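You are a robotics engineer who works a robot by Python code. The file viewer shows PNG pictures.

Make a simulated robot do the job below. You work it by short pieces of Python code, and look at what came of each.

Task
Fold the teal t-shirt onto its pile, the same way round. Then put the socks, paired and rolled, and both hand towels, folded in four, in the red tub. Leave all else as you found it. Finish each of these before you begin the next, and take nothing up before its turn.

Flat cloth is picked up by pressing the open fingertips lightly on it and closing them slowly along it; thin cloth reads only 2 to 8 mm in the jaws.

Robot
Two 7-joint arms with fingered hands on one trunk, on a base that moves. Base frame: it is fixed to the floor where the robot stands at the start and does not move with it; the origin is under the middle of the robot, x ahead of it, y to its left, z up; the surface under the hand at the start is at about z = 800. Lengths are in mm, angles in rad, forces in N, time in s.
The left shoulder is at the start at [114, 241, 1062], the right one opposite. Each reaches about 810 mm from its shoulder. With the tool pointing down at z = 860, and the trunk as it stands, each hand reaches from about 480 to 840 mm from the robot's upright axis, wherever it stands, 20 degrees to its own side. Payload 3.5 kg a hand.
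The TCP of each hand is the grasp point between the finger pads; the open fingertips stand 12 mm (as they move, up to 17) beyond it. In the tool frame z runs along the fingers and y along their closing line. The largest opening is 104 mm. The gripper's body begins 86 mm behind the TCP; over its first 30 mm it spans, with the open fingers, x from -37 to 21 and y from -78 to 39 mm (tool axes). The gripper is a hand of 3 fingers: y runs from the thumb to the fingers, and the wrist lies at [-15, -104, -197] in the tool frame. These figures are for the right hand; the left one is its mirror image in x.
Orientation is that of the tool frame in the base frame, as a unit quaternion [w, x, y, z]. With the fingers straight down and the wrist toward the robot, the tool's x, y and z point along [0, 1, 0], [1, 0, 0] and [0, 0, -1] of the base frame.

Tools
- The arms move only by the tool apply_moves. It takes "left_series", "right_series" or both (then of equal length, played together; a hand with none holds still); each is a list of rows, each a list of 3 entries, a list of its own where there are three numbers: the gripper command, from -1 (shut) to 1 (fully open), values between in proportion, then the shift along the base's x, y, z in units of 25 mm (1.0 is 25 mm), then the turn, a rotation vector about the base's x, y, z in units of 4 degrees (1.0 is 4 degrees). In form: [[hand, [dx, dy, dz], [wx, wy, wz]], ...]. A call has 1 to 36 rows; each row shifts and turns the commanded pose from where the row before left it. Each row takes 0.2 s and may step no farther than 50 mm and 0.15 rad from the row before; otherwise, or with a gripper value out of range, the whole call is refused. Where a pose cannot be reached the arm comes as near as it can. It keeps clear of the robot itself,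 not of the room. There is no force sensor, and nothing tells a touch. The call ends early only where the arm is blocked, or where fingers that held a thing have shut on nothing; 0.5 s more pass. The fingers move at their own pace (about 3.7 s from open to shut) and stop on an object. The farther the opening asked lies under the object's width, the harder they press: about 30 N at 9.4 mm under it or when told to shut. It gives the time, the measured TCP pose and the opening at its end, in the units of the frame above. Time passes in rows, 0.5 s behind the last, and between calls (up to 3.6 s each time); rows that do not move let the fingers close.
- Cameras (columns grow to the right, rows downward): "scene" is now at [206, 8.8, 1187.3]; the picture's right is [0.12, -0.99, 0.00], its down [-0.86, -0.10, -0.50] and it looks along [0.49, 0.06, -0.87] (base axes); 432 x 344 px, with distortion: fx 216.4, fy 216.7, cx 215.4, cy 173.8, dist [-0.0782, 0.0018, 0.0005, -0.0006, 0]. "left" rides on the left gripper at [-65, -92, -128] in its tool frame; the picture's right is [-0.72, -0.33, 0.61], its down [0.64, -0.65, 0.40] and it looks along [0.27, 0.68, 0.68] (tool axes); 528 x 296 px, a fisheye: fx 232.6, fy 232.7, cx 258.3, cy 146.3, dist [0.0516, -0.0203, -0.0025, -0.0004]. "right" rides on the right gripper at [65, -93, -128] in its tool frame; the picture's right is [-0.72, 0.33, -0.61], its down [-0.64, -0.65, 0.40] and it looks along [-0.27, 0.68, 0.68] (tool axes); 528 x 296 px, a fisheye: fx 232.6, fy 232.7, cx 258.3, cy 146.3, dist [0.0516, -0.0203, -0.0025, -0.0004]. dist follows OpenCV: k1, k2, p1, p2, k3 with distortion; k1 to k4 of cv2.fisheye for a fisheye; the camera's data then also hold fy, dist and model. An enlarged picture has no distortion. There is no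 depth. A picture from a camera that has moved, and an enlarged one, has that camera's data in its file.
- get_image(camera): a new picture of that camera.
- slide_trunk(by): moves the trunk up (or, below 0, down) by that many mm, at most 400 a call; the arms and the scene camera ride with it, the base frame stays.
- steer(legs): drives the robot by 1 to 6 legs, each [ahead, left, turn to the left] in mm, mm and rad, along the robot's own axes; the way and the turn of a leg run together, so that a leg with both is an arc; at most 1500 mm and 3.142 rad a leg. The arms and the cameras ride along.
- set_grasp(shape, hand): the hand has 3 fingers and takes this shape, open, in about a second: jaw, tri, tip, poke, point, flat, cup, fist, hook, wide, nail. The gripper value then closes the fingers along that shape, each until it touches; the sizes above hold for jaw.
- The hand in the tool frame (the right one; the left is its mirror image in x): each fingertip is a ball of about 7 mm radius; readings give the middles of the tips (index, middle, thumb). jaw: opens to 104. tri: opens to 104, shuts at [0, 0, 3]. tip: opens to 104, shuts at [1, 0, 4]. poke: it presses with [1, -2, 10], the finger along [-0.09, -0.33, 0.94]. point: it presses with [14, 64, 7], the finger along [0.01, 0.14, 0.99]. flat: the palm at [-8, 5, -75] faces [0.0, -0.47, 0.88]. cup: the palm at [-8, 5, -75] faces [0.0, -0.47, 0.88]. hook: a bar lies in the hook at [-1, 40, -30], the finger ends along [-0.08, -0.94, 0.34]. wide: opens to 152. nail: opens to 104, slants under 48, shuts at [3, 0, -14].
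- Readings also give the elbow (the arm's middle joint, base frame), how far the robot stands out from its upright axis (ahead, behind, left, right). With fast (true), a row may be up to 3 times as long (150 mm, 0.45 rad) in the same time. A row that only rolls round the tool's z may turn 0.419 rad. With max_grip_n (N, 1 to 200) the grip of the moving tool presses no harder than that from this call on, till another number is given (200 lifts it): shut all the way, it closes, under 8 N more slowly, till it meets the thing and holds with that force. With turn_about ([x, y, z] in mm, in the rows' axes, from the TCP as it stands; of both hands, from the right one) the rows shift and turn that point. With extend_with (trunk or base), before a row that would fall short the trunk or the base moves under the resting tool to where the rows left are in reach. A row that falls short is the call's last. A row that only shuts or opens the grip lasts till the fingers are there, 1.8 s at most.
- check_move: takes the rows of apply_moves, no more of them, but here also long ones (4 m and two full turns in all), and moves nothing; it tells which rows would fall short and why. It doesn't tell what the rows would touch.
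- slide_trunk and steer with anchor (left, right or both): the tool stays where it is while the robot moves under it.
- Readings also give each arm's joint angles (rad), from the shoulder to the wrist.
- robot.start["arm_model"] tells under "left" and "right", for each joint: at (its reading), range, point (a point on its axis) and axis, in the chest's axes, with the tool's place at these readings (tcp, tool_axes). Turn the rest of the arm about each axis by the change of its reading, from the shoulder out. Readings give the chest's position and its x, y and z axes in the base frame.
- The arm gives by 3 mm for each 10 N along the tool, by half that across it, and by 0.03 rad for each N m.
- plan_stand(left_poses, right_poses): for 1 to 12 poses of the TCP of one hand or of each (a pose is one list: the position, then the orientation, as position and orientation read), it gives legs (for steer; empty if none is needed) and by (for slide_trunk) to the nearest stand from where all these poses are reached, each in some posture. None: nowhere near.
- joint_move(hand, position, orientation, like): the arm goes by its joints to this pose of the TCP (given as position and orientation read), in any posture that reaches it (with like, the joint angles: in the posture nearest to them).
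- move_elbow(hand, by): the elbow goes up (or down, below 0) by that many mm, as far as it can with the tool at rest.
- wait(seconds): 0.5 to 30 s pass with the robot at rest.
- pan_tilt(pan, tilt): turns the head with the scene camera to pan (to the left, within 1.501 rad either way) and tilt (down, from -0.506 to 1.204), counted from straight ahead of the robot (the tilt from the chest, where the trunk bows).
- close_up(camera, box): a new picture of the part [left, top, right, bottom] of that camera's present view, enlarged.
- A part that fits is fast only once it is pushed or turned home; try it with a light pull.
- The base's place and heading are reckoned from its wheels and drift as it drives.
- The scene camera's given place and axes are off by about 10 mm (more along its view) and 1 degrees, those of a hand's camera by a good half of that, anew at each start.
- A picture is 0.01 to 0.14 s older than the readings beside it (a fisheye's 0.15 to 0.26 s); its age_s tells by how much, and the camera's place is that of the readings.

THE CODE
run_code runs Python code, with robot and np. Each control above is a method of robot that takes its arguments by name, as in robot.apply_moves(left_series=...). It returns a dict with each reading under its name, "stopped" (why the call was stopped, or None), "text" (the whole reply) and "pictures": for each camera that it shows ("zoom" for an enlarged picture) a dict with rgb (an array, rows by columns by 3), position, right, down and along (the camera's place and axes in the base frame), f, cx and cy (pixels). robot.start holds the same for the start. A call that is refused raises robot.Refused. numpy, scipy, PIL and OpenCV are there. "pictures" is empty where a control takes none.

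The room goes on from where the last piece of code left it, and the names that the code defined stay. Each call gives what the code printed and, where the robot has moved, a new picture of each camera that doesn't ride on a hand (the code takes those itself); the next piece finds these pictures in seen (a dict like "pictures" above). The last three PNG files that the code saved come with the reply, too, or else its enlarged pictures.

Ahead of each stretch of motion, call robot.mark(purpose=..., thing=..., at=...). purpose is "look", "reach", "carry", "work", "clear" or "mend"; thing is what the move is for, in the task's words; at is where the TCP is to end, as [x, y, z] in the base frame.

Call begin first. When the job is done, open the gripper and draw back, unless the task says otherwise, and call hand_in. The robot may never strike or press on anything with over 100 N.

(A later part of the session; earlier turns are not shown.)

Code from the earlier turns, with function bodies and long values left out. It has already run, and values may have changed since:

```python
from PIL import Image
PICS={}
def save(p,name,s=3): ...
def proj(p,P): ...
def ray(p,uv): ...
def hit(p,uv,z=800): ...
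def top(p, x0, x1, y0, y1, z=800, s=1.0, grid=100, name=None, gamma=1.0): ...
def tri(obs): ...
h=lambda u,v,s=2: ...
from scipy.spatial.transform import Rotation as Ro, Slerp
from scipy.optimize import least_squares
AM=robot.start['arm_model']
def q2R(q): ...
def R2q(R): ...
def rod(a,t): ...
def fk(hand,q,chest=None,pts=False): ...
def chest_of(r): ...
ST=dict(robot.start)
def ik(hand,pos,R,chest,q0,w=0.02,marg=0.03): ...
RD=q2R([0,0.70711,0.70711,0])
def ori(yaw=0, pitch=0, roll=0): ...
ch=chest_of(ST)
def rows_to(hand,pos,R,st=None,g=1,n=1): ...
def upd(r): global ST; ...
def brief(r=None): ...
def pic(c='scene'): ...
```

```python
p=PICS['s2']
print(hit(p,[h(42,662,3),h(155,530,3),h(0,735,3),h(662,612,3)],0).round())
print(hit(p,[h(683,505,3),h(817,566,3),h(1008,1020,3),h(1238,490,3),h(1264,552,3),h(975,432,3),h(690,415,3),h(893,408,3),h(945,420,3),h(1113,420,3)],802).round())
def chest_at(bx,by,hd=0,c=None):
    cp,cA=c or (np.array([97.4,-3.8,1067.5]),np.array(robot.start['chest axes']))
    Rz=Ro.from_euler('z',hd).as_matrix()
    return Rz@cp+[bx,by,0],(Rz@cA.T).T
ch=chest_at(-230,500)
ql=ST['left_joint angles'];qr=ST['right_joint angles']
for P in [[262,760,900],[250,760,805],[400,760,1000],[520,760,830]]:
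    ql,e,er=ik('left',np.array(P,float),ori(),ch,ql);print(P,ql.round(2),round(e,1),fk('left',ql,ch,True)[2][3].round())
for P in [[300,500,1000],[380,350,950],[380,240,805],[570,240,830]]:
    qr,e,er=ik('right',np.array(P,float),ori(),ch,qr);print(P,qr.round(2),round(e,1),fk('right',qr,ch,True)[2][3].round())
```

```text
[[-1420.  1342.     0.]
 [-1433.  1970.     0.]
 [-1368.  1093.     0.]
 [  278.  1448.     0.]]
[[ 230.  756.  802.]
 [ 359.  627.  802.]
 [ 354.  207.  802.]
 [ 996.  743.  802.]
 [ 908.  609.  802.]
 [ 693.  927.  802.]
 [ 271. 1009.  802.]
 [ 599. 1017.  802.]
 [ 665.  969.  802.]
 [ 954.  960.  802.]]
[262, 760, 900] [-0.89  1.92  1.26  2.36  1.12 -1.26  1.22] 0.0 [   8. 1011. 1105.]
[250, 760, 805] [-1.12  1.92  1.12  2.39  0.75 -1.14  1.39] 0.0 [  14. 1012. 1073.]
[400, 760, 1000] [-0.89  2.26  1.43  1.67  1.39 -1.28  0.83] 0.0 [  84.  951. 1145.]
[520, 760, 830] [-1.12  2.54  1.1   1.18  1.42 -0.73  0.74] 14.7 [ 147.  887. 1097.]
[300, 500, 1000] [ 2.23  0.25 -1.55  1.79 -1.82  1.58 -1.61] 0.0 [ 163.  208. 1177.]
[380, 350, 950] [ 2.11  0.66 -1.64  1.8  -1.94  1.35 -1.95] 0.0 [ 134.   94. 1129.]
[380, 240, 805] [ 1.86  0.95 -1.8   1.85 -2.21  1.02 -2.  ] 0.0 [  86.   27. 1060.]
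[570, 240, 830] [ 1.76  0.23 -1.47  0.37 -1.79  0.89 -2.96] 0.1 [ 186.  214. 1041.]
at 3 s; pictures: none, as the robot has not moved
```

```python
rng=np.random.default_rng(0)
ch0=chest_at(0,0)
def allik(hand,P,R,ch,n=40):
    rg=np.array(AM[hand]['range']);S=[]
    for i in range(n):
        q,e,er=ik(hand,np.array(P,float),R,ch,rng.uniform(rg[:,0],rg[:,1]),w=0.003)
        if e<1 and er<0.01:
            mg=np.minimum(q-rg[:,0],rg[:,1]-q)
            S.append((q,mg.min(),fk(hand,q,ch,True)[2][3]))
    return S
for P in [[480,260,805],[620,260,805],[760,260,805]]:
    S=allik('left',P,ori(),ch0,60)
    S.sort(key=lambda s:(s[0][2]>0,s[0][5]>0,s[2][2]))
    print(P)
    for q,m,e in S[::2]: print('  ',q.round(2),round(m,2),e.round())
```

```text
[480, 260, 805]
   [ 0.48  0.47 -0.07  2.39  0.41 -1.86  0.4 ] 0.13 [202. 372. 805.]
   [ 0.73  1.04 -0.55  2.39  0.68 -1.52  0.95] 0.13 [213. 489. 925.]
   [ 0.87  1.13 -0.73  2.39  0.71 -1.45  1.04] 0.13 [218. 501. 954.]
   [ 1.43  1.25 -1.37  2.38  0.74 -1.28  1.23] 0.13 [ 231.  514. 1019.]
   [ 1.57  1.26 -1.53  2.38  0.75 -1.25  1.27] 0.13 [ 234.  515. 1032.]
   [ 1.82  1.25 -1.8   2.38  0.75 -1.19  1.33] 0.13 [ 239.  514. 1053.]
   [ 2.25  1.17 -2.29  2.38  0.74 -1.06  1.48] 0.13 [ 251.  506. 1101.]
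   [ 0.62  0.92 -0.39  2.39 -2.51  1.61 -2.31] 0.13 [208. 469. 891.]
   [ 1.61  1.26 -1.57  2.39 -2.39  1.24 -1.86] 0.13 [ 235.  515. 1035.]
   [ 2.13  1.2  -2.15  2.39 -2.39  1.11 -1.71] 0.13 [ 247.  509. 1085.]
   [ 0.5   0.03  0.15  2.39  0.09 -1.98 -0.09] 0.03 [214. 249. 775.]
   [-0.94  1.96  0.91  2.39  0.74 -1.08  1.46] 0.13 [ 249.  507. 1094.]
   [-0.49  2.31  0.31  2.39  0.63 -0.8   1.88] 0.13 [ 280.  454. 1195.]
   [-0.42  2.54  0.15  2.39  0.46 -0.67  2.2 ] 0.03 [ 298.  405. 1238.]
   [-0.42  2.54  0.15  2.39  0.46 -0.67  2.2 ] 0.03 [ 298.  405. 1238.]
   [-0.42  2.54  0.15  2.39  0.46 -0.67  2.2 ] 0.03 [ 298.  405. 1238.]
   [-0.64  2.11  0.53  2.39 -2.43  0.94 -1.49] 0.13 [ 264.  487. 1147.]
[620, 260, 805]
   [ 0.88  0.48 -0.31  1.8   0.44 -1.61  0.38] 0.4 [296. 368. 856.]
   [ 0.95  0.62 -0.49  1.8   0.56 -1.53  0.53] 0.48 [296. 402. 883.]
   [ 1.03  0.72 -0.63  1.8   0.64 -1.46  0.63] 0.55 [298. 422. 905.]
   [ 1.1   0.78 -0.75  1.8   0.7  -1.4   0.7 ] 0.6 [300. 435. 925.]
   [ 1.27  0.88 -1.01  1.8   0.79 -1.29  0.82] 0.71 [303. 453. 962.]
   [ 1.6   0.95 -1.45  1.8   0.89 -1.13  0.98] 0.71 [ 311.  465. 1018.]
   [ 1.88  0.94 -1.82  1.8   0.96 -0.99  1.1 ] 0.71 [ 318.  463. 1063.]
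   [ 0.94  0.61 -0.47  1.8  -2.59  1.54 -2.63] 0.27 [296. 398. 879.]
   [ 1.17  0.82 -0.85  1.8  -2.41  1.36 -2.39] 0.46 [301. 444. 940.]
   [ 1.82  0.94 -1.75  1.8  -2.19  1.01 -2.06] 0.67 [ 316.  465. 1054.]
   [ 2.19  0.84 -2.25  1.8  -2.12  0.79 -1.87] 0.31 [ 328.  446. 1120.]
   [ 2.3   0.76 -2.43  1.8  -2.1   0.69 -1.78] 0.14 [ 333.  431. 1146.]
   [ 0.89 -0.23  0.33  1.8  -0.21 -1.7  -0.37] 0.18 [311. 178. 837.]
   [-0.9   2.33  0.81  1.8   1.03 -0.75  1.31] 0.23 [ 330.  440. 1131.]
   [-0.71  2.54  0.46  1.8   1.04 -0.51  1.54] 0.03 [ 342.  398. 1184.]
   [ 0.96 -0.37  0.49  1.8   2.79  1.66  2.6 ] 0.03 [318. 140. 857.]
   [-0.75  2.47  0.56  1.8  -2.09  0.58 -1.68] 0.1 [ 339.  413. 1169.]
   [-0.72  2.52  0.49  1.8  -2.1   0.53 -1.62] 0.05 [ 341.  401. 1181.]
   [-0.71  2.54  0.46  1.8  -2.1   0.51 -1.6 ] 0.03 [ 342.  398. 1184.]
[760, 260, 805]
   [ 1.28  0.14 -0.13  0.94  0.19 -1.29  0.02] 0.54 [386. 275. 928.]
   [ 1.41  0.4  -0.77  0.94  0.68 -1.17  0.32] 0.8 [385. 335. 962.]
   [ 1.52  0.48 -1.08  0.94  0.89 -1.07  0.43] 0.88 [387. 352. 988.]
   [ 1.65  0.51 -1.4   0.94  1.09 -0.96  0.51] 0.9 [ 389.  360. 1016.]
   [ 1.9   0.49 -1.99  0.94  1.49 -0.73  0.6 ] 0.58 [ 396.  355. 1069.]
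   [ 2.02  0.42 -2.3   0.94  1.76 -0.59  0.59] 0.27 [ 400.  340. 1095.]
   [ 1.39  0.38 -0.7   0.94 -2.51  1.18 -2.85] 0.15 [385. 330. 957.]
   [ 1.44  0.42 -0.86  0.94 -2.4   1.14 -2.79] 0.21 [386. 341. 969.]
   [ 1.56  0.49 -1.19  0.94 -2.18  1.03 -2.68] 0.32 [388. 356. 997.]
   [ 1.81  0.51 -1.75  0.94 -1.82  0.82 -2.56] 0.44 [ 393.  360. 1048.]
   [ 1.86  0.5  -1.88  0.94 -1.73  0.77 -2.55] 0.45 [ 394.  358. 1060.]
   [ 2.09  0.34 -2.54  0.94 -1.12  0.49 -2.62] 0.03 [ 403.  323. 1113.]
   [ 1.36 -0.18  0.59  0.94 -0.41 -1.25 -0.35] 0.22 [393. 197. 945.]
   [ 2.09 -0.2   2.52  0.94 -1.91 -0.53 -0.75] 0.04 [ 412.  194. 1114.]
   [ 1.33 -0.14  0.46  0.94  2.83  1.28  2.85] 0.03 [391. 209. 938.]
   [ 1.51 -0.32  1.05  0.94  2.39  1.13  2.59] 0.08 [399. 164. 981.]
   [ 1.98 -0.31  2.17  0.94  1.59  0.69  2.35] 0.1 [ 411.  168. 1087.]
   [ 2.09 -0.19  2.54  0.94  1.22  0.52  2.4 ] 0.03 [ 412.  195. 1115.]
at 3 s; pictures: none, as the robot has not moved
```

```python
robot.mark(purpose='reach',thing='teal t-shirt',at=[265,755,880])
r=upd(robot.steer(legs=[[-230,500,0]]));brief(r)
r=upd(robot.pan_tilt(pan=0.3,tilt=0.55))
PICS['s3']=pic();save(PICS['s3'],'s3')
top(PICS['s3'],100,1100,-100,1500,name='t3',s=0.9,z=802)
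```

```text
t 6.4 stopped None base [-231.6, 514.1, 0.004] chest [-135.4, 517.7, 1067.5] trunk [-162.0, 593.0]
  left [83.3, 983.9, 927.3] [0.0, 0.705, 0.709, 0.0] w 103.8 q [-0.311, 0.876, 1.372, 2.395, 1.471, -1.78, 0.141] elb [-207.0, 1007.0, 916.0]
  right [234.3, 604.5, 1024.1] [0.0, 0.705, 0.709, 0.001] w 103.5 q [2.311, -0.01, -1.475, 1.698, -1.733, 1.686, -1.449] elb [152.0, 310.0, 1202.0]
at 8 s; pictures: scene, s3.png, t3.png
```

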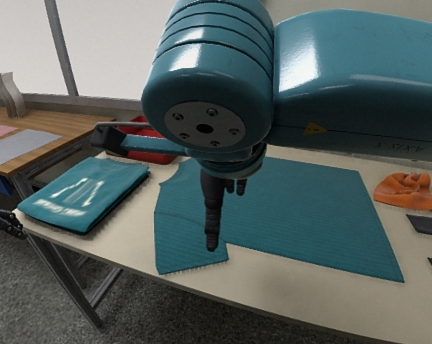

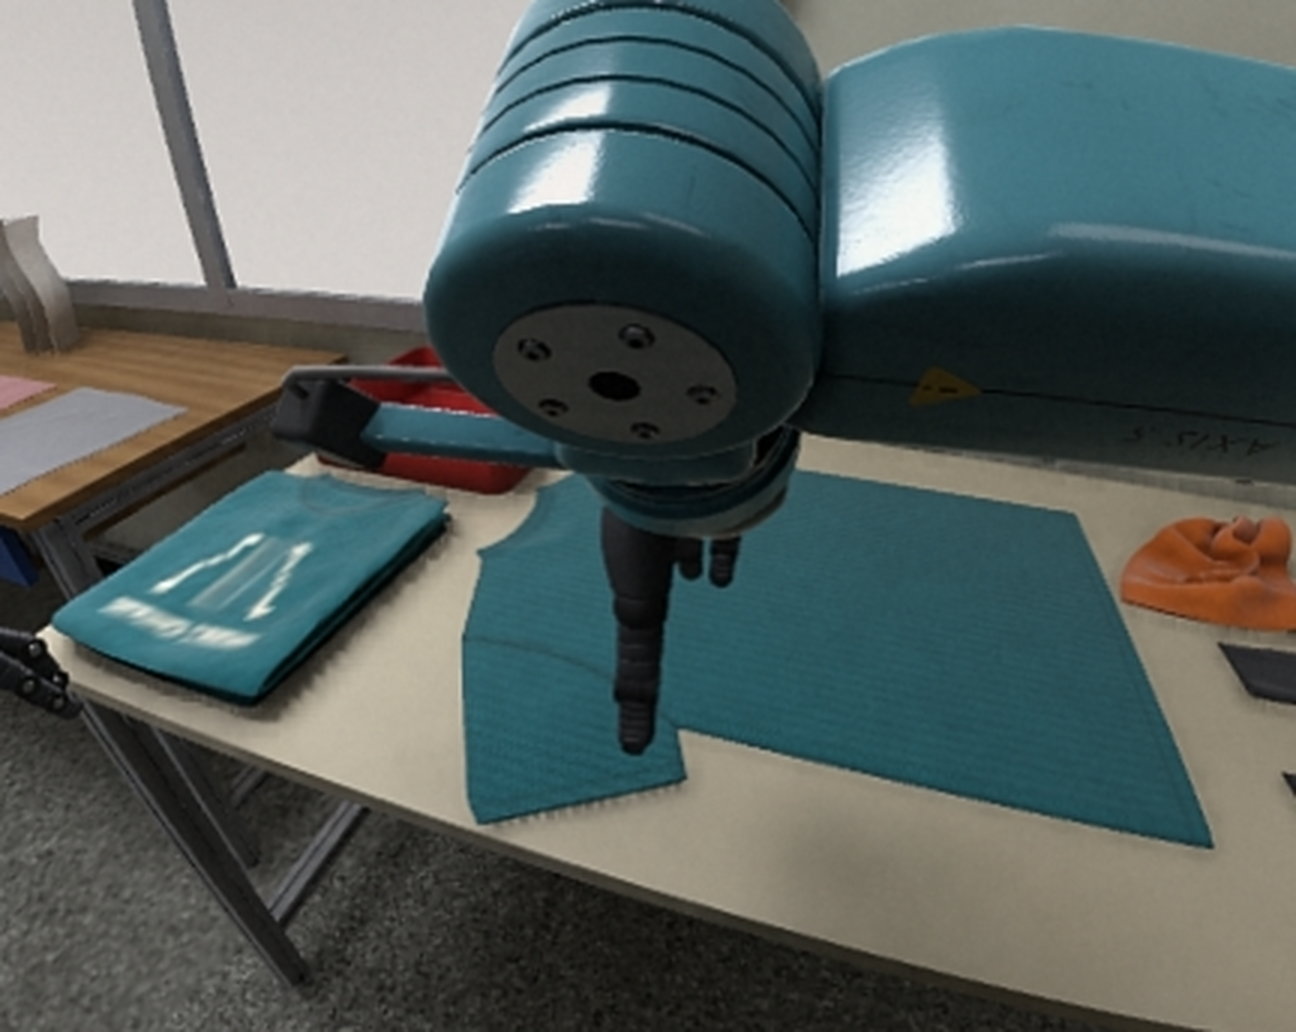

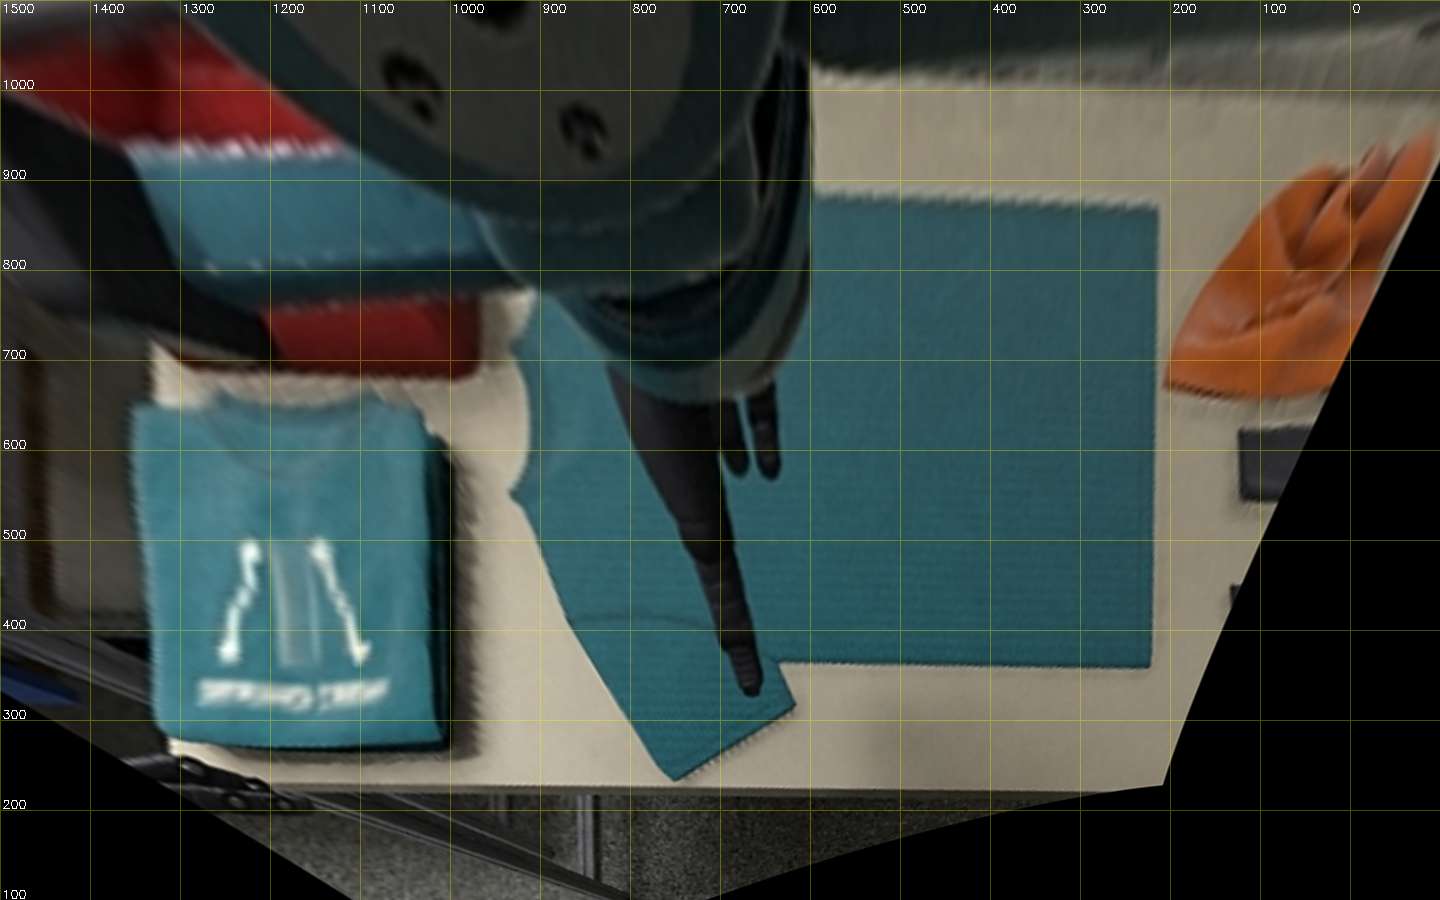

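```python
def zoom(box,name,cam='scene',s=2):
    p=robot.close_up(camera=cam,box=[int(b) for b in box])['pictures']['zoom'];PICS[name]=p
    if s: save(p,name,s)
    return p
zoom([10,140,165,250],'z5',s=3)
zoom([140,200,250,290],'z6')
top(PICS['z5'],200,700,900,1400,z=838,s=1.6,name='t5',grid=50)
```

```text
at 8 s; pictures: z5.png, z6.png, t5.png
```

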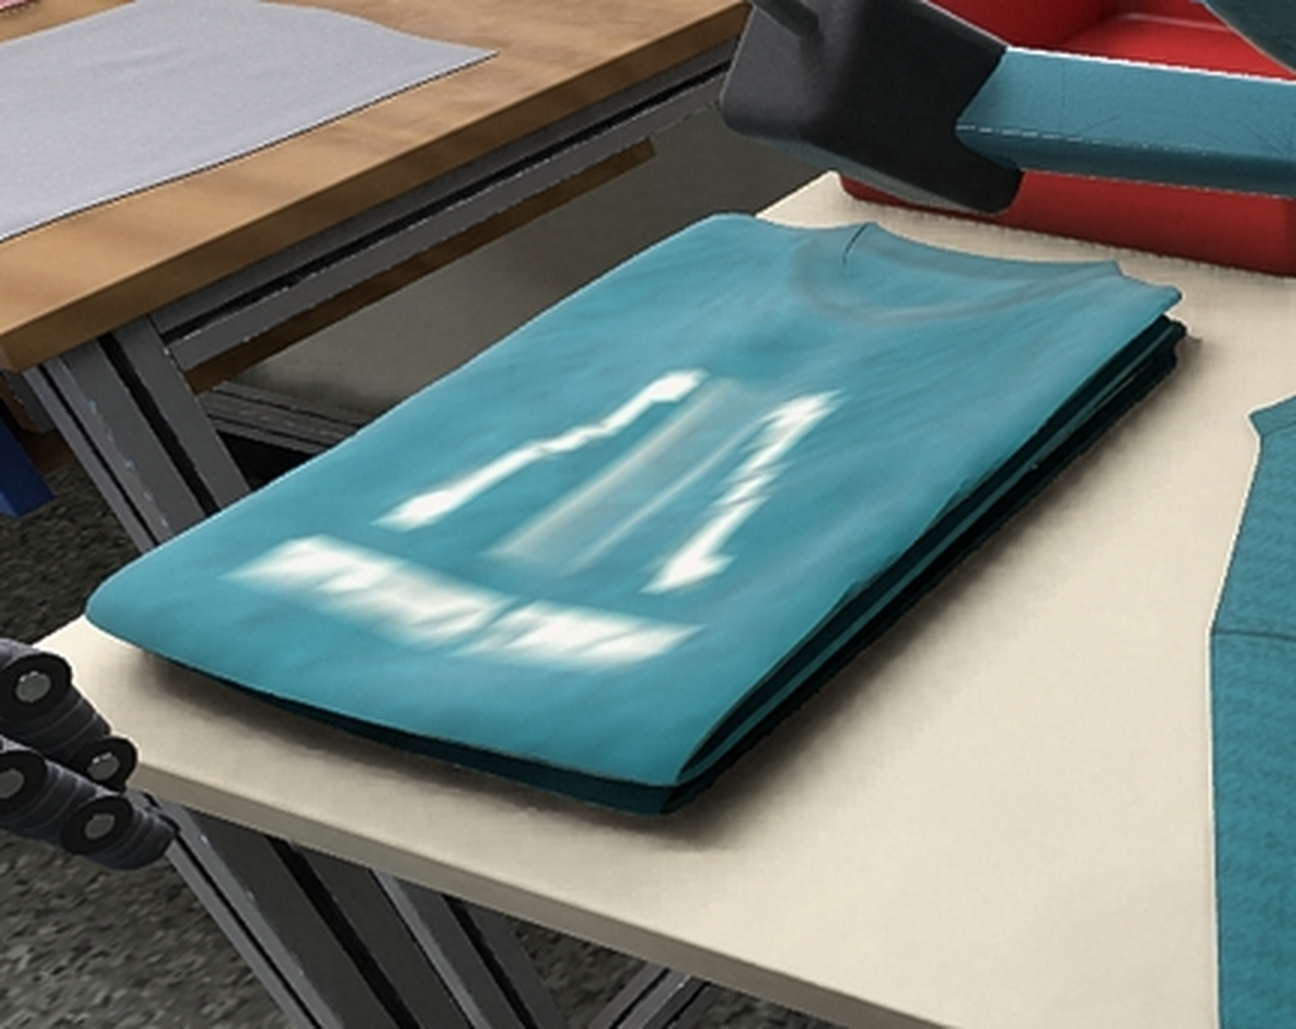

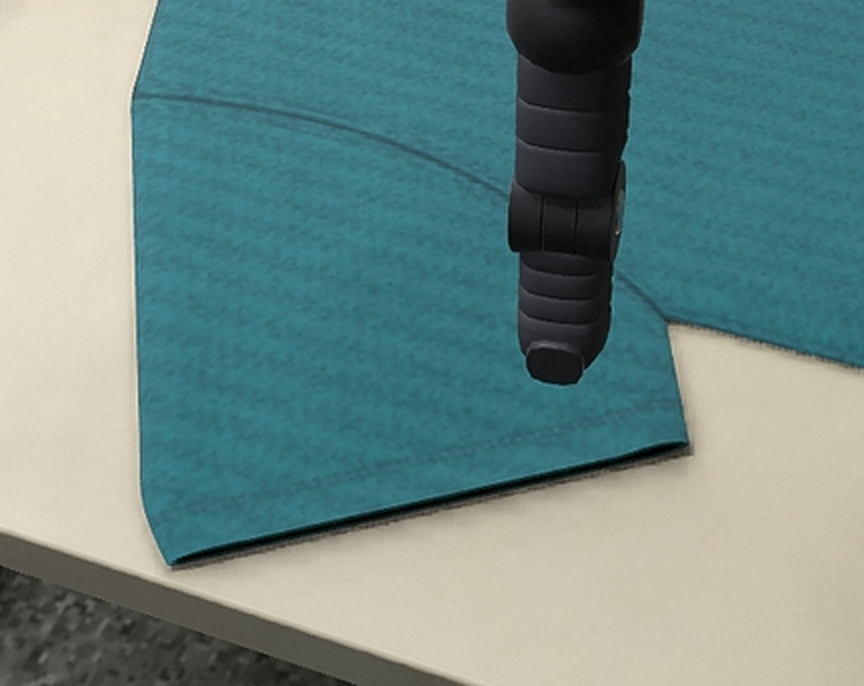

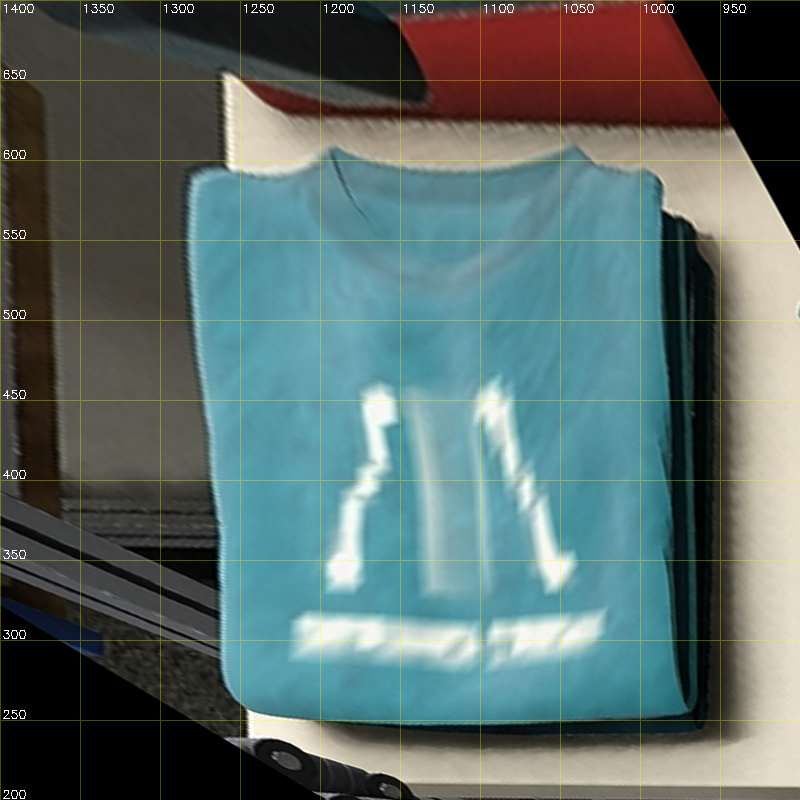

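```python
from scipy.interpolate import PchipInterpolator, CubicSpline
CMD={};G={'left':1.0,'right':1.0}
def sync(hands=('left','right')):
    for hd in hands: CMD[hd]=(np.array(ST[hd+'_position'],float),q2R(ST[hd+'_orientation']))
sync()
gw=lambda w: float(np.clip(w/52.-1,-1,1))
def series(hand,poses,gs):
    p0,R0=CMD[hand];rows=[]
    for (p,R),g in zip(poses,gs):
        rows.append([float(g),((np.array(p)-p0)/25).tolist(),(np.degrees((R*R0.inv()).as_rotvec())/4).tolist()])
        p0,R0=np.array(p,float),R
    return rows
def play(L=None,R=None,gl=None,gr=None,check=False,quiet=False,**kw):
    n=len(L or R);r=None
    def gl_(g,hd):
        if g is None: g=G[hd]
        return list(g) if hasattr(g,'__len__') else [g]*n
    GS={'left':gl_(gl,'left'),'right':gl_(gr,'right')};PS={'left':L,'right':R}
    nch=int(np.ceil(n/36));sz=int(np.ceil(n/nch))
    if check:
        idx=np.unique(np.linspace(0,n-1,min(n,36)).round().astype(int))
        a={hd+'_series':series(hd,[PS[hd][i] for i in idx],[GS[hd][i] for i in idx]) for hd in PS if PS[hd]}
        t=robot.check_move(**a)['text'];print('CHECK:',t if 'short' in t else t.split('\n')[0]);return 'short' not in t
    for s in range(0,n,sz):
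        a={hd+'_series':series(hd,PS[hd][s:s+sz],GS[hd][s:s+sz]) for hd in PS if PS[hd]}
        r=upd(robot.apply_moves(**a,**kw));bad=bool(r['stopped'])
        for hd in PS:
            if PS[hd]:
                e=min(s+sz,n)-1
                CMD[hd]=(np.array(PS[hd][e][0],float),PS[hd][e][1]);G[hd]=GS[hd][e]
                d=np.array(r[hd+'_position'])-CMD[hd][0]
                if not quiet: print('  ',hd,'err',d.round(1),'w',r[hd+'_grip_width'],'tips',r[hd+'_fingertips'])
                if np.linalg.norm(d)>20: bad=True
        if bad:
            print('!!!',r['stopped'],r['text']);sync();raise RuntimeError('move ended short')
    return r
def ease(n,a=0.25):
    t=np.linspace(0,1,401);v=np.minimum(1,np.minimum(t,1-t)/a+0.15);s=np.r_[0,np.cumsum((v[1:]+v[:-1])/2)];s/=s[-1]
    return np.interp(np.arange(1,n+1)/n,t,s)
def curve(hand,wps,knots=None,start=None):
    p0,R0=start or CMD[hand];P=[p0];Rs=[R0]
    for w in wps:
        if isinstance(w,tuple): P.append(np.array(w[0],float));Rs.append(w[1])
        else: P.append(np.array(w,float));Rs.append(Rs[-1])
    P=np.array(P)
    if knots is None:
        d=np.array([max(np.linalg.norm(P[i+1]-P[i]),300*(Rs[i+1]*Rs[i].inv()).magnitude(),1e-3) for i in range(len(P)-1)])
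        knots=np.r_[0,np.cumsum(d)]/d.sum()
    f=PchipInterpolator(knots,P);sl=Slerp(knots,Ro.concatenate(Rs))
    return (lambda s:(f(s),sl(float(np.clip(s,0,knots[-1]))))),knots
def plan(L=None,R=None,step=40,rstep=0.13,n=None,a=0.25,knots=None):
    C={hd:curve(hd,w,knots)[0] for hd,w in [('left',L),('right',R)] if w}
    m=n or 1
    while True:
        ss=ease(m,a);out={hd:[C[hd](s) for s in ss] for hd in C};ok=True
        for hd in C:
            seq=[CMD[hd]]+out[hd]
            for i in range(m):
                if np.linalg.norm(seq[i+1][0]-seq[i][0])>step or (seq[i+1][1]*seq[i][1].inv()).magnitude()>rstep: ok=False
        if ok: return out.get('left'),out.get('right')
        m+=1
def go(L=None,R=None,gl=None,gr=None,step=40,rstep=0.13,n=None,knots=None,check=True,a=0.25,dry=False,**kw):
    l,r=plan(L,R,step,rstep,n,a,knots)
    if check or dry:
        ok=play(l,r,gl,gr,check=True)
        if dry: return ok
        if not ok: raise RuntimeError('out of reach')
    return play(l,r,gl,gr,**kw)
def jmove(hand,P,R,like=[1.5,1.0,-1.35,1.9,0.85,-1.15,0.95]):
    q,e,er=ik(hand,np.array(P,float),R,chest_of(ST),np.array(like));print('like',q.round(2),round(e,1))
    r=upd(robot.joint_move(hand=hand,position=list(map(float,P)),orientation=list(map(float,R2q(R))),like=q.tolist()));sync([hand]);return r
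robot.mark(purpose='reach',thing='teal t-shirt',at=[400,245,885])
r=jmove('right',[400,245,885],ori());brief(r)
robot.mark(purpose='reach',thing='teal t-shirt',at=[280,745,885])
r=jmove('left',[280,745,885],ori(),like=[1.5,1.25,-1.45,2.3,0.75,-1.25,1.25]);brief(r)
PICS['l1']=pic('left');PICS['r1']=pic('right');PICS['s4']=pic()
save(PICS['l1'],'l',2);save(PICS['r1'],'r',2);save(PICS['s4'],'s')
```

```text
like [ 1.67  0.94 -1.27  1.76  1.03 -1.3   0.83] 0.0
t 12.3 stopped None base [-231.8, 514.5, 0.004] chest [-135.8, 517.8, 1068.1] trunk [-162.0, 593.0]
  left [83.3, 984.0, 927.3] [0.0, 0.706, 0.708, 0.0] w 103.8 q [-0.312, 0.874, 1.37, 2.395, 1.47, -1.778, 0.14] elb [-208.0, 1008.0, 916.0]
  right [399.1, 245.4, 884.6] [-0.001, 0.707, 0.707, 0.002] w 103.8 q [1.618, 0.934, -1.215, 1.766, 1.012, -1.314, 0.822] elb [84.0, 52.0, 1029.0]
like [ 1.71  1.06 -1.35  2.29  0.99 -1.46  1.21] 0.0
t 16.8 stopped None base [-231.8, 514.5, 0.004] chest [-135.5, 517.9, 1067.8] trunk [-162.0, 593.0]
  left [279.7, 745.5, 884.7] [-0.001, 0.709, 0.705, -0.001] w 103.8 q [1.653, 1.058, -1.283, 2.286, 0.988, -1.482, 1.185] elb [52.0, 1008.0, 1039.0]
  right [399.6, 245.5, 884.7] [0.0, 0.706, 0.708, 0.002] w 103.8 q [1.62, 0.932, -1.215, 1.766, 1.012, -1.314, 0.82] elb [84.0, 52.0, 1029.0]
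at 17 s; pictures: scene, l.png, r.png, s.png
```

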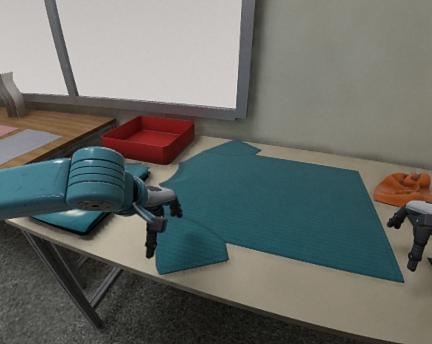

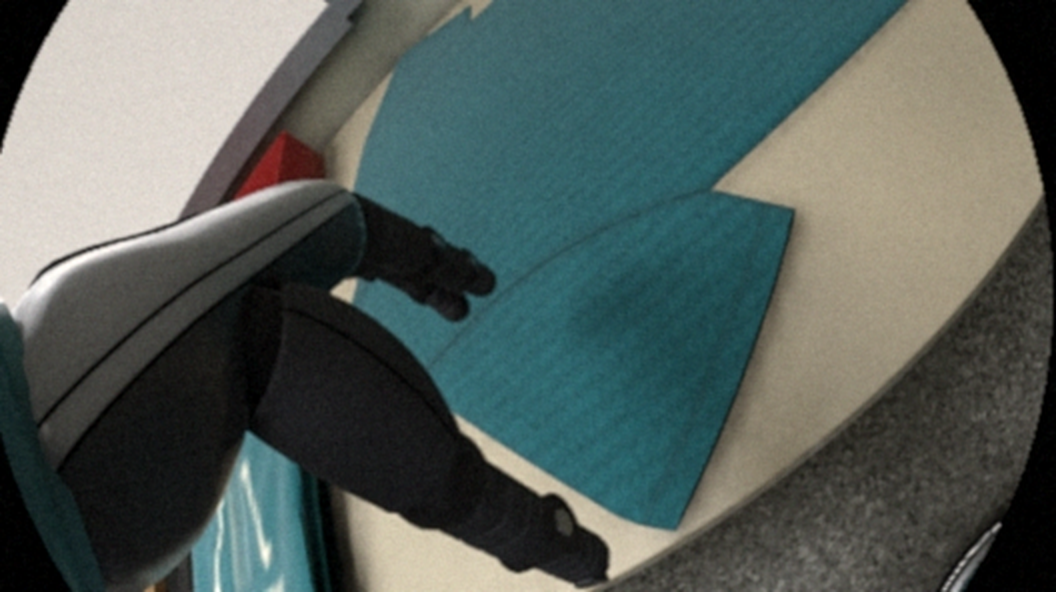

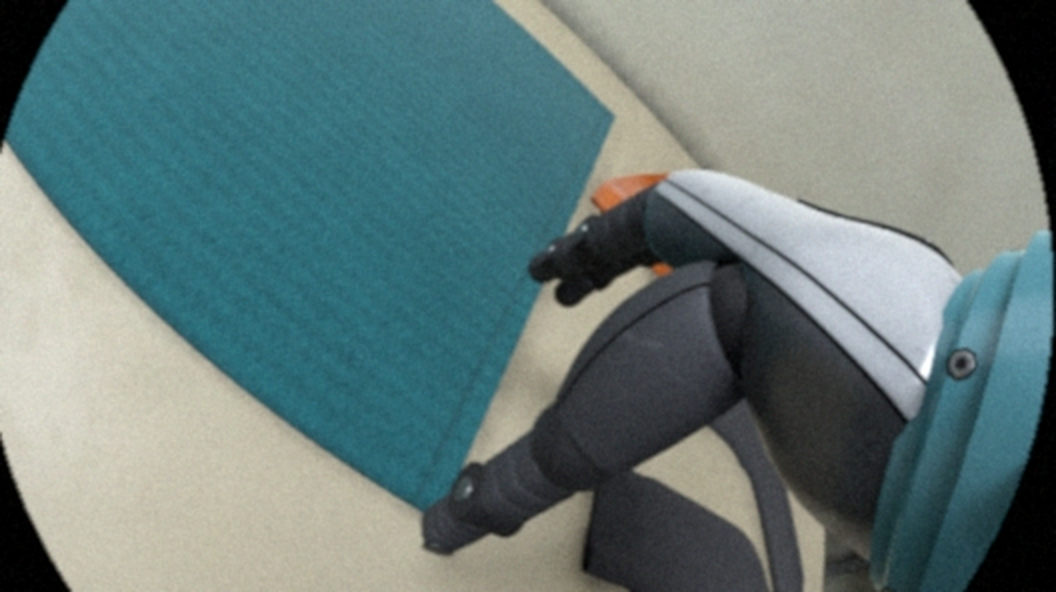

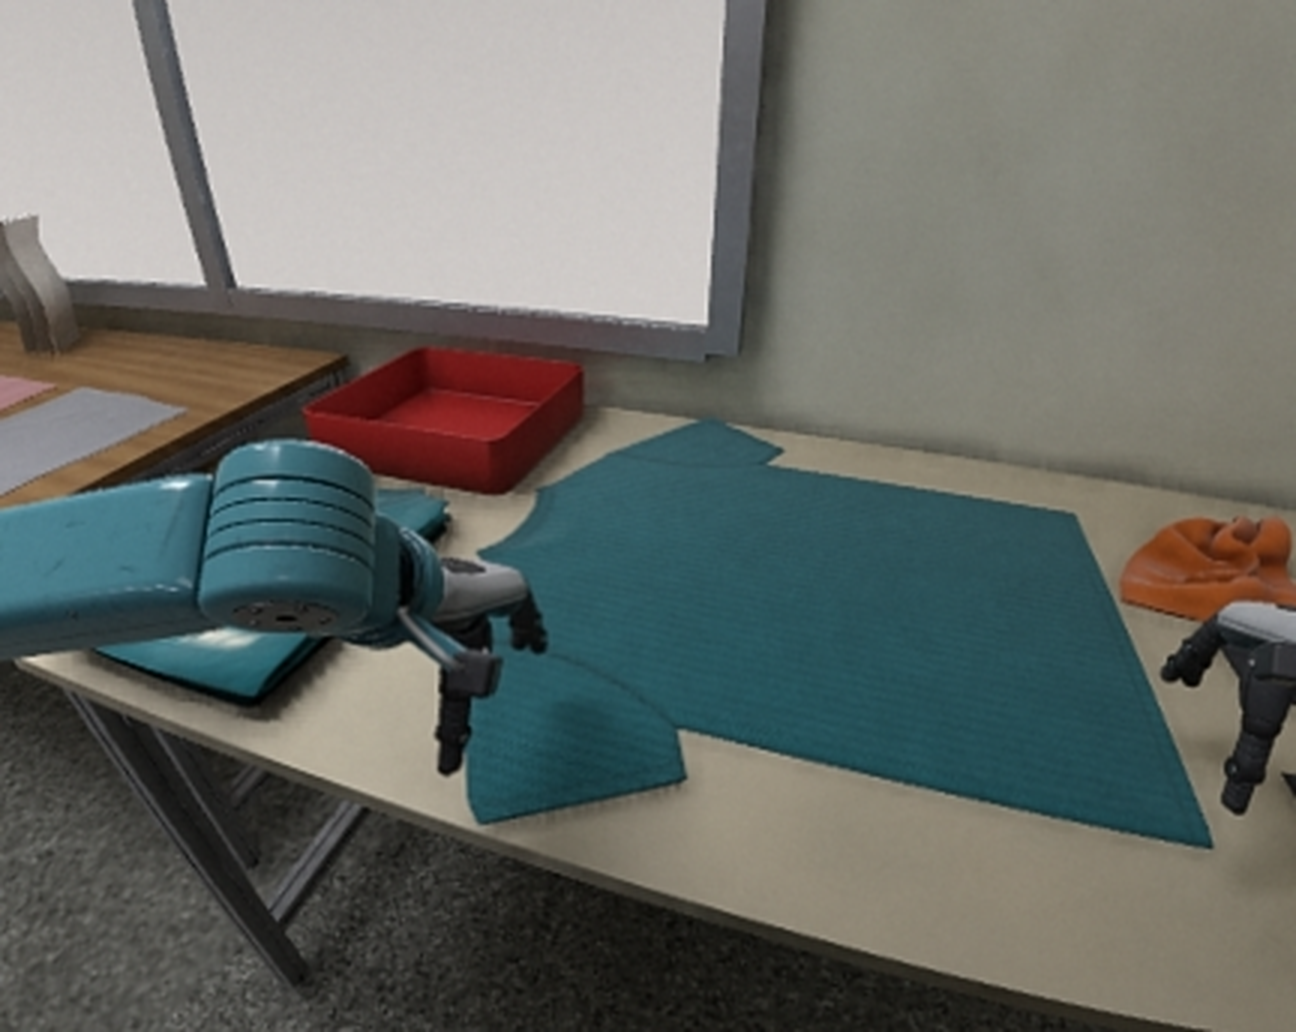

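```python
H3=lambda u,v:h(u,v,3)
OBS=[]
def add(pn,cam,stand,sc,d):
    for k,(u,v) in d.items(): OBS.append((PICS[pn],cam,stand,k,np.array(h(u,v,sc))))
add('s0','scene',0,1,dict(hemN=(125,189.3),hemF=(177.3,45.5),A=(174,189.3),B=(178.5,155.7),C=(191,123),D=(194.5,100)))
add('s1','scene',0,3,dict(hemN=(742,887),hemF=(1092,593),tipN=(324,544),cuffN=(438,583),pitN=(478,560),cuffF=(836,427),B=(944,916),A=(873,1012),C=(1031,843),D=(1080,782),colN=(507,415),colF=(596,391)))
add('s2','scene',0,3,dict(hemN=(1008,1020),tipN=(683,505),pitN=(817,566),cuffF=(1264,552),colF=(975,432)))
add('s4','scene',1,3,dict(hemN=(1213,848),hemF=(1076,514),tipN=(479,824),cuffN=(686,778),pitN=(678,728),colN=(478,552),cuffF=(783,451),B=(1283,773),colF=(539,491)))
add('s3','scene',1,3,dict(D=(1217,643)))
add('l0','left',0,2,dict(hemN=(914,115),cuffF=(371,157)))
add('r0','right',0,2,dict(hemN=(121,464),hemF=(438,118),B=(297,441),A=(249,540),D=(407,292),C=(368,356)))
add('l1','left',1,2,dict(tipN=(679,529),cuffN=(796,209),pitN=(712,190)))
add('r1','right',1,2,dict(hemF=(614,116),A=(583,570)))
def tips(hd,st=None):
    st=st or ST
    return np.array(st[hd+'_position'])+q2R(st[hd+'_orientation']).apply(np.array(st[hd+'_fingertips']))
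FIX=[]
tl,tr=tips('left'),tips('right')
for P,uv in zip(tl,[(481,283),(455,307),(592,570)]): FIX.append((PICS['l1'],'left',P,np.array(h(*uv))))
for P,uv in zip(tr,[(544,268),(569,292),(438,540)]): FIX.append((PICS['r1'],'right',P,np.array(h(*uv))))
FIX.append((PICS['s4'],'scene',tl[2],np.array(H3(449,763))));FIX.append((PICS['s4'],'scene',tr[2],np.array(H3(1234,801))));FIX.append((PICS['s4'],'scene',tr[0],np.array(H3(1171,673))))
t0=tips('right',robot.start);t0l=tips('left',robot.start)
FIX.append((PICS['s1'],'scene',t0[2],np.array(H3(1111,808))));FIX.append((PICS['s1'],'scene',t0l[2],np.array(H3(401,587))))
FIX.append((PICS['s2'],'scene',t0l[2],np.array(H3(764,573))));FIX.append((PICS['s0'],'scene',t0[2],np.array((168.5,90))))
def corr(p,c):
    A=np.array([p['right'],p['down'],p['along']]).T
    A2=A@Ro.from_rotvec(c[:3]).as_matrix();q=dict(p)
    q['right'],q['down'],q['along']=A2.T;q['position']=np.array(p['position'])+A@c[3:6];return q
names=sorted({o[3] for o in OBS});cams=['scene','left','right']
x0=np.r_[np.zeros(18),0,0,0,803.,np.concatenate([hit(*[(o[0],o[4]) for o in OBS if o[3]==n][0],803)[0,:2] for n in names])]
def res(x):
    out=[]
    for p,c,s,n,uv in OBS:
        i=names.index(n);P=np.r_[x[22+2*i:24+2*i],x[21]]
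        if s==0:
            P=Ro.from_euler('z',x[20]).apply(P-[0,500,0])+[x[18],500+x[19],0]
        out+=list((proj(corr(p,x[6*cams.index(c):][:6]),P)[0]-uv)/0.8)
    for p,c,P,uv in FIX: out+=list((proj(corr(p,x[6*cams.index(c):][:6]),P)[0]-uv)/1.5)
    for i,s in enumerate([1,.55,.55]): out+=list(x[6*i:6*i+3]/(0.015*s))+list(x[6*i+3:6*i+6]/(9*s))
    out+=[x[18]/8,x[19]/8,x[20]/0.01]
    return np.array(out)
s=least_squares(res,x0,loss='soft_l1',x_scale='jac');x=s.x
CAL={c:x[6*i:6*i+6] for i,c in enumerate(cams)}
for c in cams: print(c,np.degrees(CAL[c][:3]).round(2),CAL[c][3:].round(1))
print('drift',x[18:21].round(3),'z',x[21].round(1),'rms',np.sqrt(np.mean(s.fun**2)).round(2),np.abs(s.fun).max().round(1))
for i,n in enumerate(names): print(n,x[22+2*i:24+2*i].round(1))
def pic(c='scene'): return corr(robot.get_image(camera=c)['pictures'][c],CAL[c])
def zoom(box,name,cam='scene',s=2):
    p=corr(robot.close_up(camera=cam,box=[int(b) for b in box])['pictures']['zoom'],CAL[cam]);PICS[name]=p
    if s: save(p,name,s)
    return p
top(corr(PICS['s4'],CAL['scene']),150,1100,0,1400,z=x[21],name='t')
a=top(corr(PICS['l1'],CAL['left']),180,580,520,920,s=1.6,z=x[21],grid=50);b=top(corr(PICS['r1'],CAL['right']),180,580,100,500,s=1.6,z=x[21],grid=50)
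Image.fromarray(np.hstack([a,b])).save('tt.png')
```

```text
scene [-1.68  0.08 -0.67] [  3.5 -10.5   3.8]
left [-0.03  0.74  0.12] [ 0.2 -3.3 16.3]
right [-0.69 -0.59  0.71] [2.5 1.1 6.7]
drift [ 0.39   0.103 -0.003] z 795.5 rms 0.64 3.3
A [381.2 107.8]
B [461.  115.9]
C [554.5 107. ]
D [631.6 111. ]
colF [687.9 913.3]
colN [537.  918.8]
cuffF [918.2 613.7]
cuffN [318.6 608.9]
hemF [865.1 211.3]
hemN [368.5 207.9]
pitN [364.1 629.5]
tipN [231.8 744.4]
at 17 s; pictures: t.png, tt.png
```

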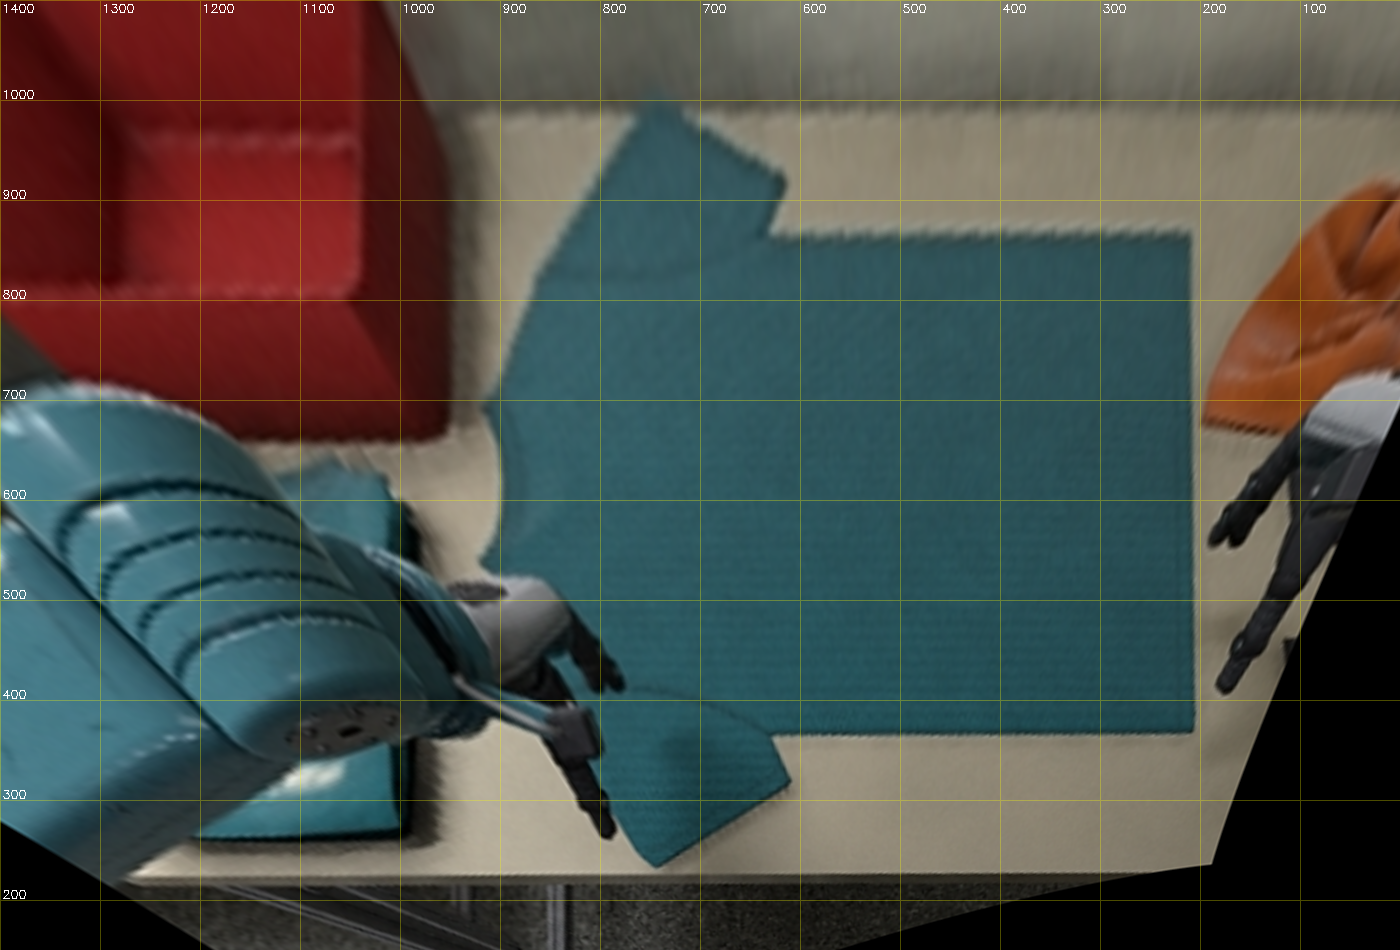

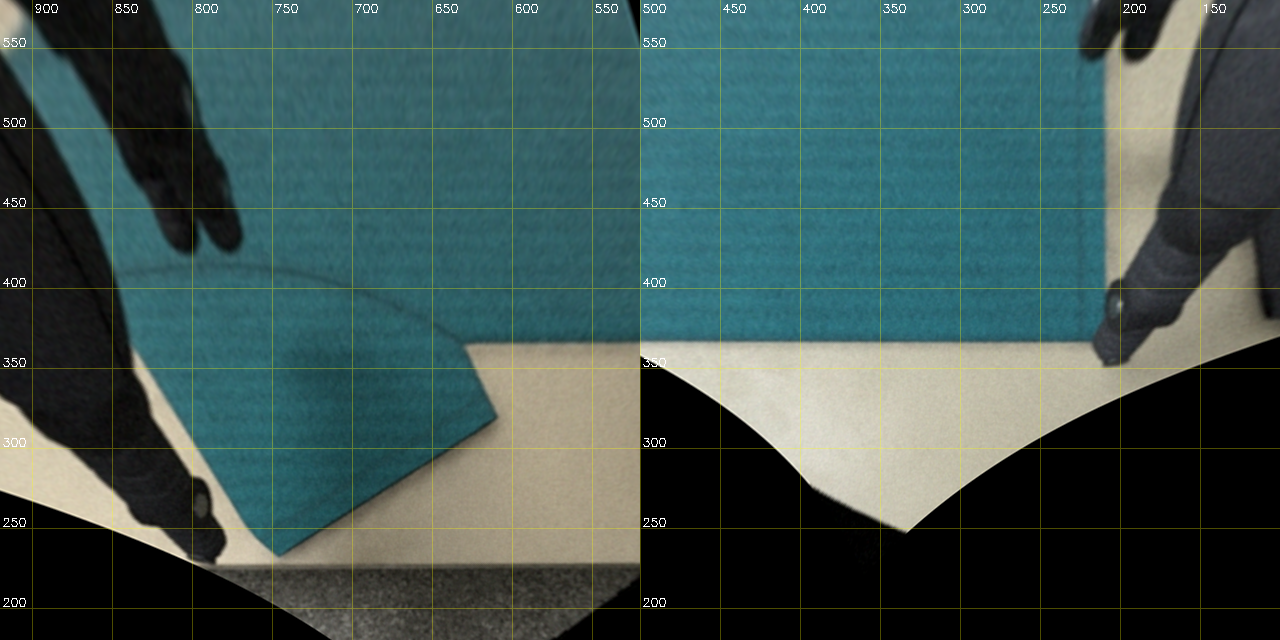

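```python
robot.mark(purpose='reach',thing='teal t-shirt',at=[282,745,815])
r=go(L=[([282,745,826],ori())],R=[([404,238,826],ori())],gl=gw(56),gr=gw(46),n=8)
brief(r)
print(tips('left').round(1),tips('right').round(1))
PICS['l2']=pic('left');PICS['r2']=pic('right')
save(PICS['l2'],'l',2);save(PICS['r2'],'r',2)
```

```text
CHECK: every row is in reach
   left err [ 0.6 -0.1  0.2] w 55.5 tips [[-6.1, 35.8, 5.1], [10.6, 35.2, 4.1], [0.7, -36.5, 2.3]]
   right err [0.2 0.  0. ] w 46.5 tips [[6.3, 29.6, 4.3], [-10.5, 30.2, 2.7], [0.4, -29.6, 2.7]]
t 18.8 stopped None base [-231.8, 514.5, 0.004] chest [-135.6, 517.8, 1067.8] trunk [-162.0, 593.0]
  left [282.6, 744.9, 826.2] [-0.001, 0.706, 0.708, -0.001] w 55.5 q [1.513, 1.052, -1.347, 2.267, 0.808, -1.391, 1.23] elb [48.0, 1007.0, 1013.0]
  right [404.2, 238.0, 826.0] [0.0, 0.706, 0.708, -0.001] w 46.5 q [1.504, 0.932, -1.243, 1.728, 0.922, -1.197, 0.827] elb [79.0, 52.0, 1005.0]
[[318.4 738.9 821. ]
 [317.8 755.6 822. ]
 [246.1 745.5 824. ]] [[433.8 244.4 821.6]
 [434.4 227.6 823.3]
 [374.6 238.3 823.3]]
at 19 s; pictures: scene, l.png, r.png
```

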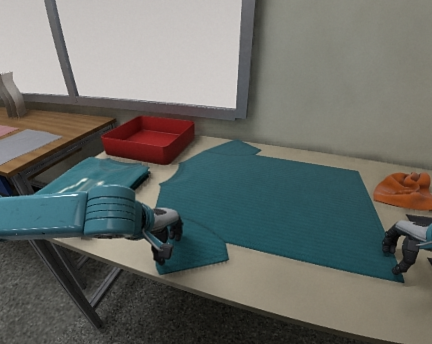

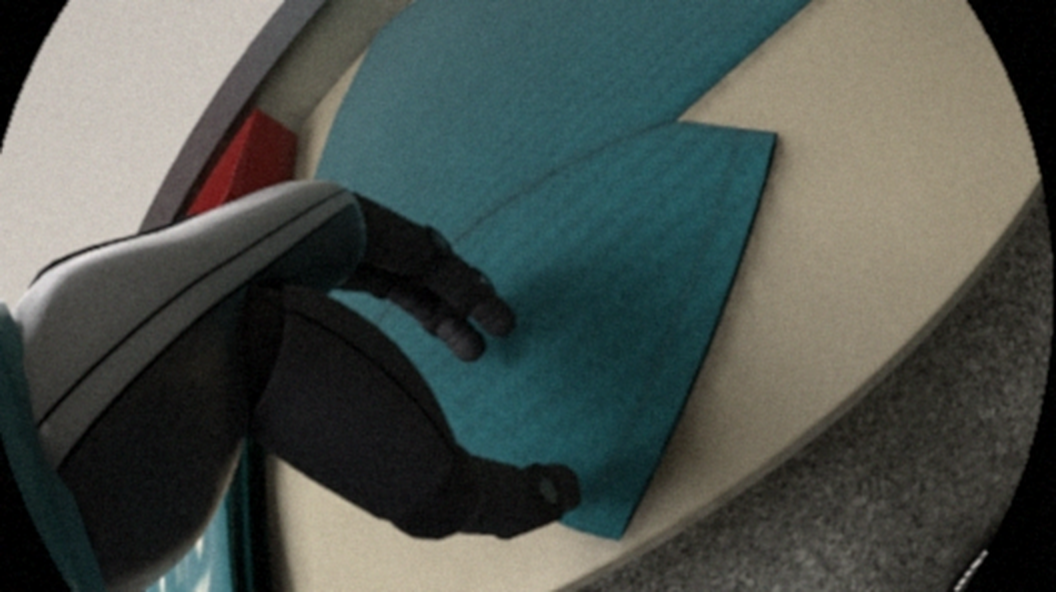

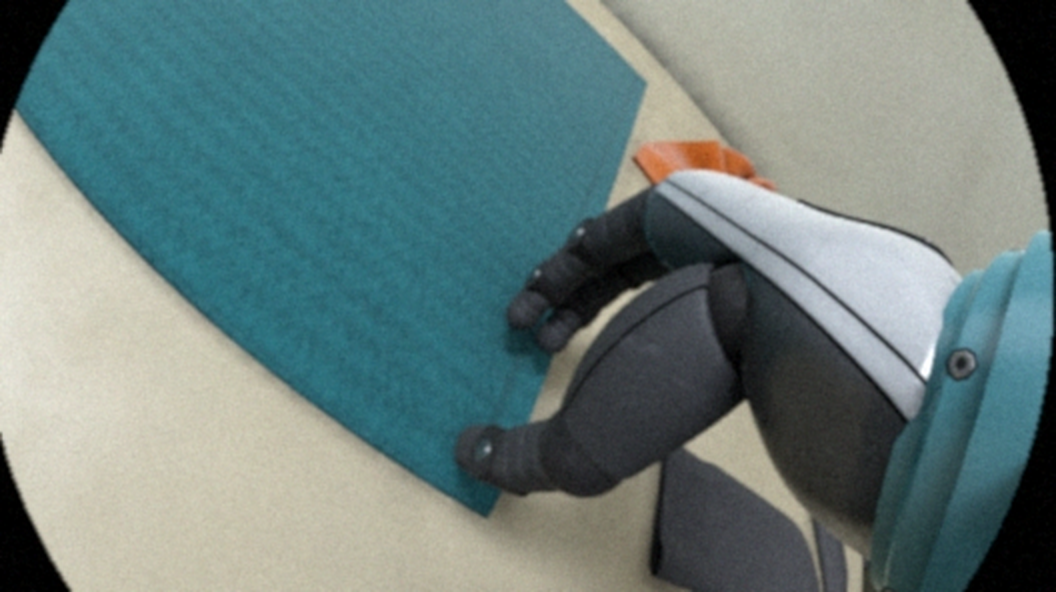

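```python
l1=corr(PICS['l1'],CAL['left']);r1=corr(PICS['r1'],CAL['right'])
print(tri([(l1,h(679,529)),(PICS['l2'],h(622,540))]),tri([(l1,h(796,209)),(PICS['l2'],h(777,133))]),tri([(l1,h(712,190)),(PICS['l2'],h(677,121))]))
print(tri([(r1,h(583,570)),(PICS['r2'],h(651,573))]))
print(hit(PICS['r2'],h(488,518),800),hit(PICS['l2'],h(622,540),800))
r=go(L=[([282,745,811],ori(0,-2))],R=[([404,238,811],ori(0,-1))],n=4,check=False)
print(tips('left').round(1),tips('right').round(1))
PICS['l3']=pic('left');PICS['r3']=pic('right')
save(PICS['l3'],'l',2);save(PICS['r3'],'r',2)
```

```text
(array([231.2, 742.8, 800.2]), array([0.3, 0.3])) (array([314.8, 611.5, 802.8]), array([0.3, 0.3])) (array([360.4, 631.2, 799.4]), array([0., 0.]))
(array([380.9, 109. , 796.4]), array([0.2, 0.2]))
[[365.3760743  211.71427254 800.        ]] [[231.58205899 742.79787941 800.        ]]
   left err [0.6 0.  3.1] w 55.5 tips [[-6.1, 35.8, 5.1], [10.6, 35.2, 4.1], [0.7, -36.5, 2.3]]
   right err [ 1.3 -0.1  3.2] w 46.5 tips [[6.3, 29.6, 4.3], [-10.5, 30.2, 2.7], [0.4, -29.6, 2.7]]
[[318.3 739.  808.1]
 [317.7 755.7 809. ]
 [246.1 745.6 812.7]] [[434.8 244.3 809.5]
 [435.5 227.5 811.2]
 [375.7 238.2 811.9]]
at 20 s; pictures: scene, l.png, r.png
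```

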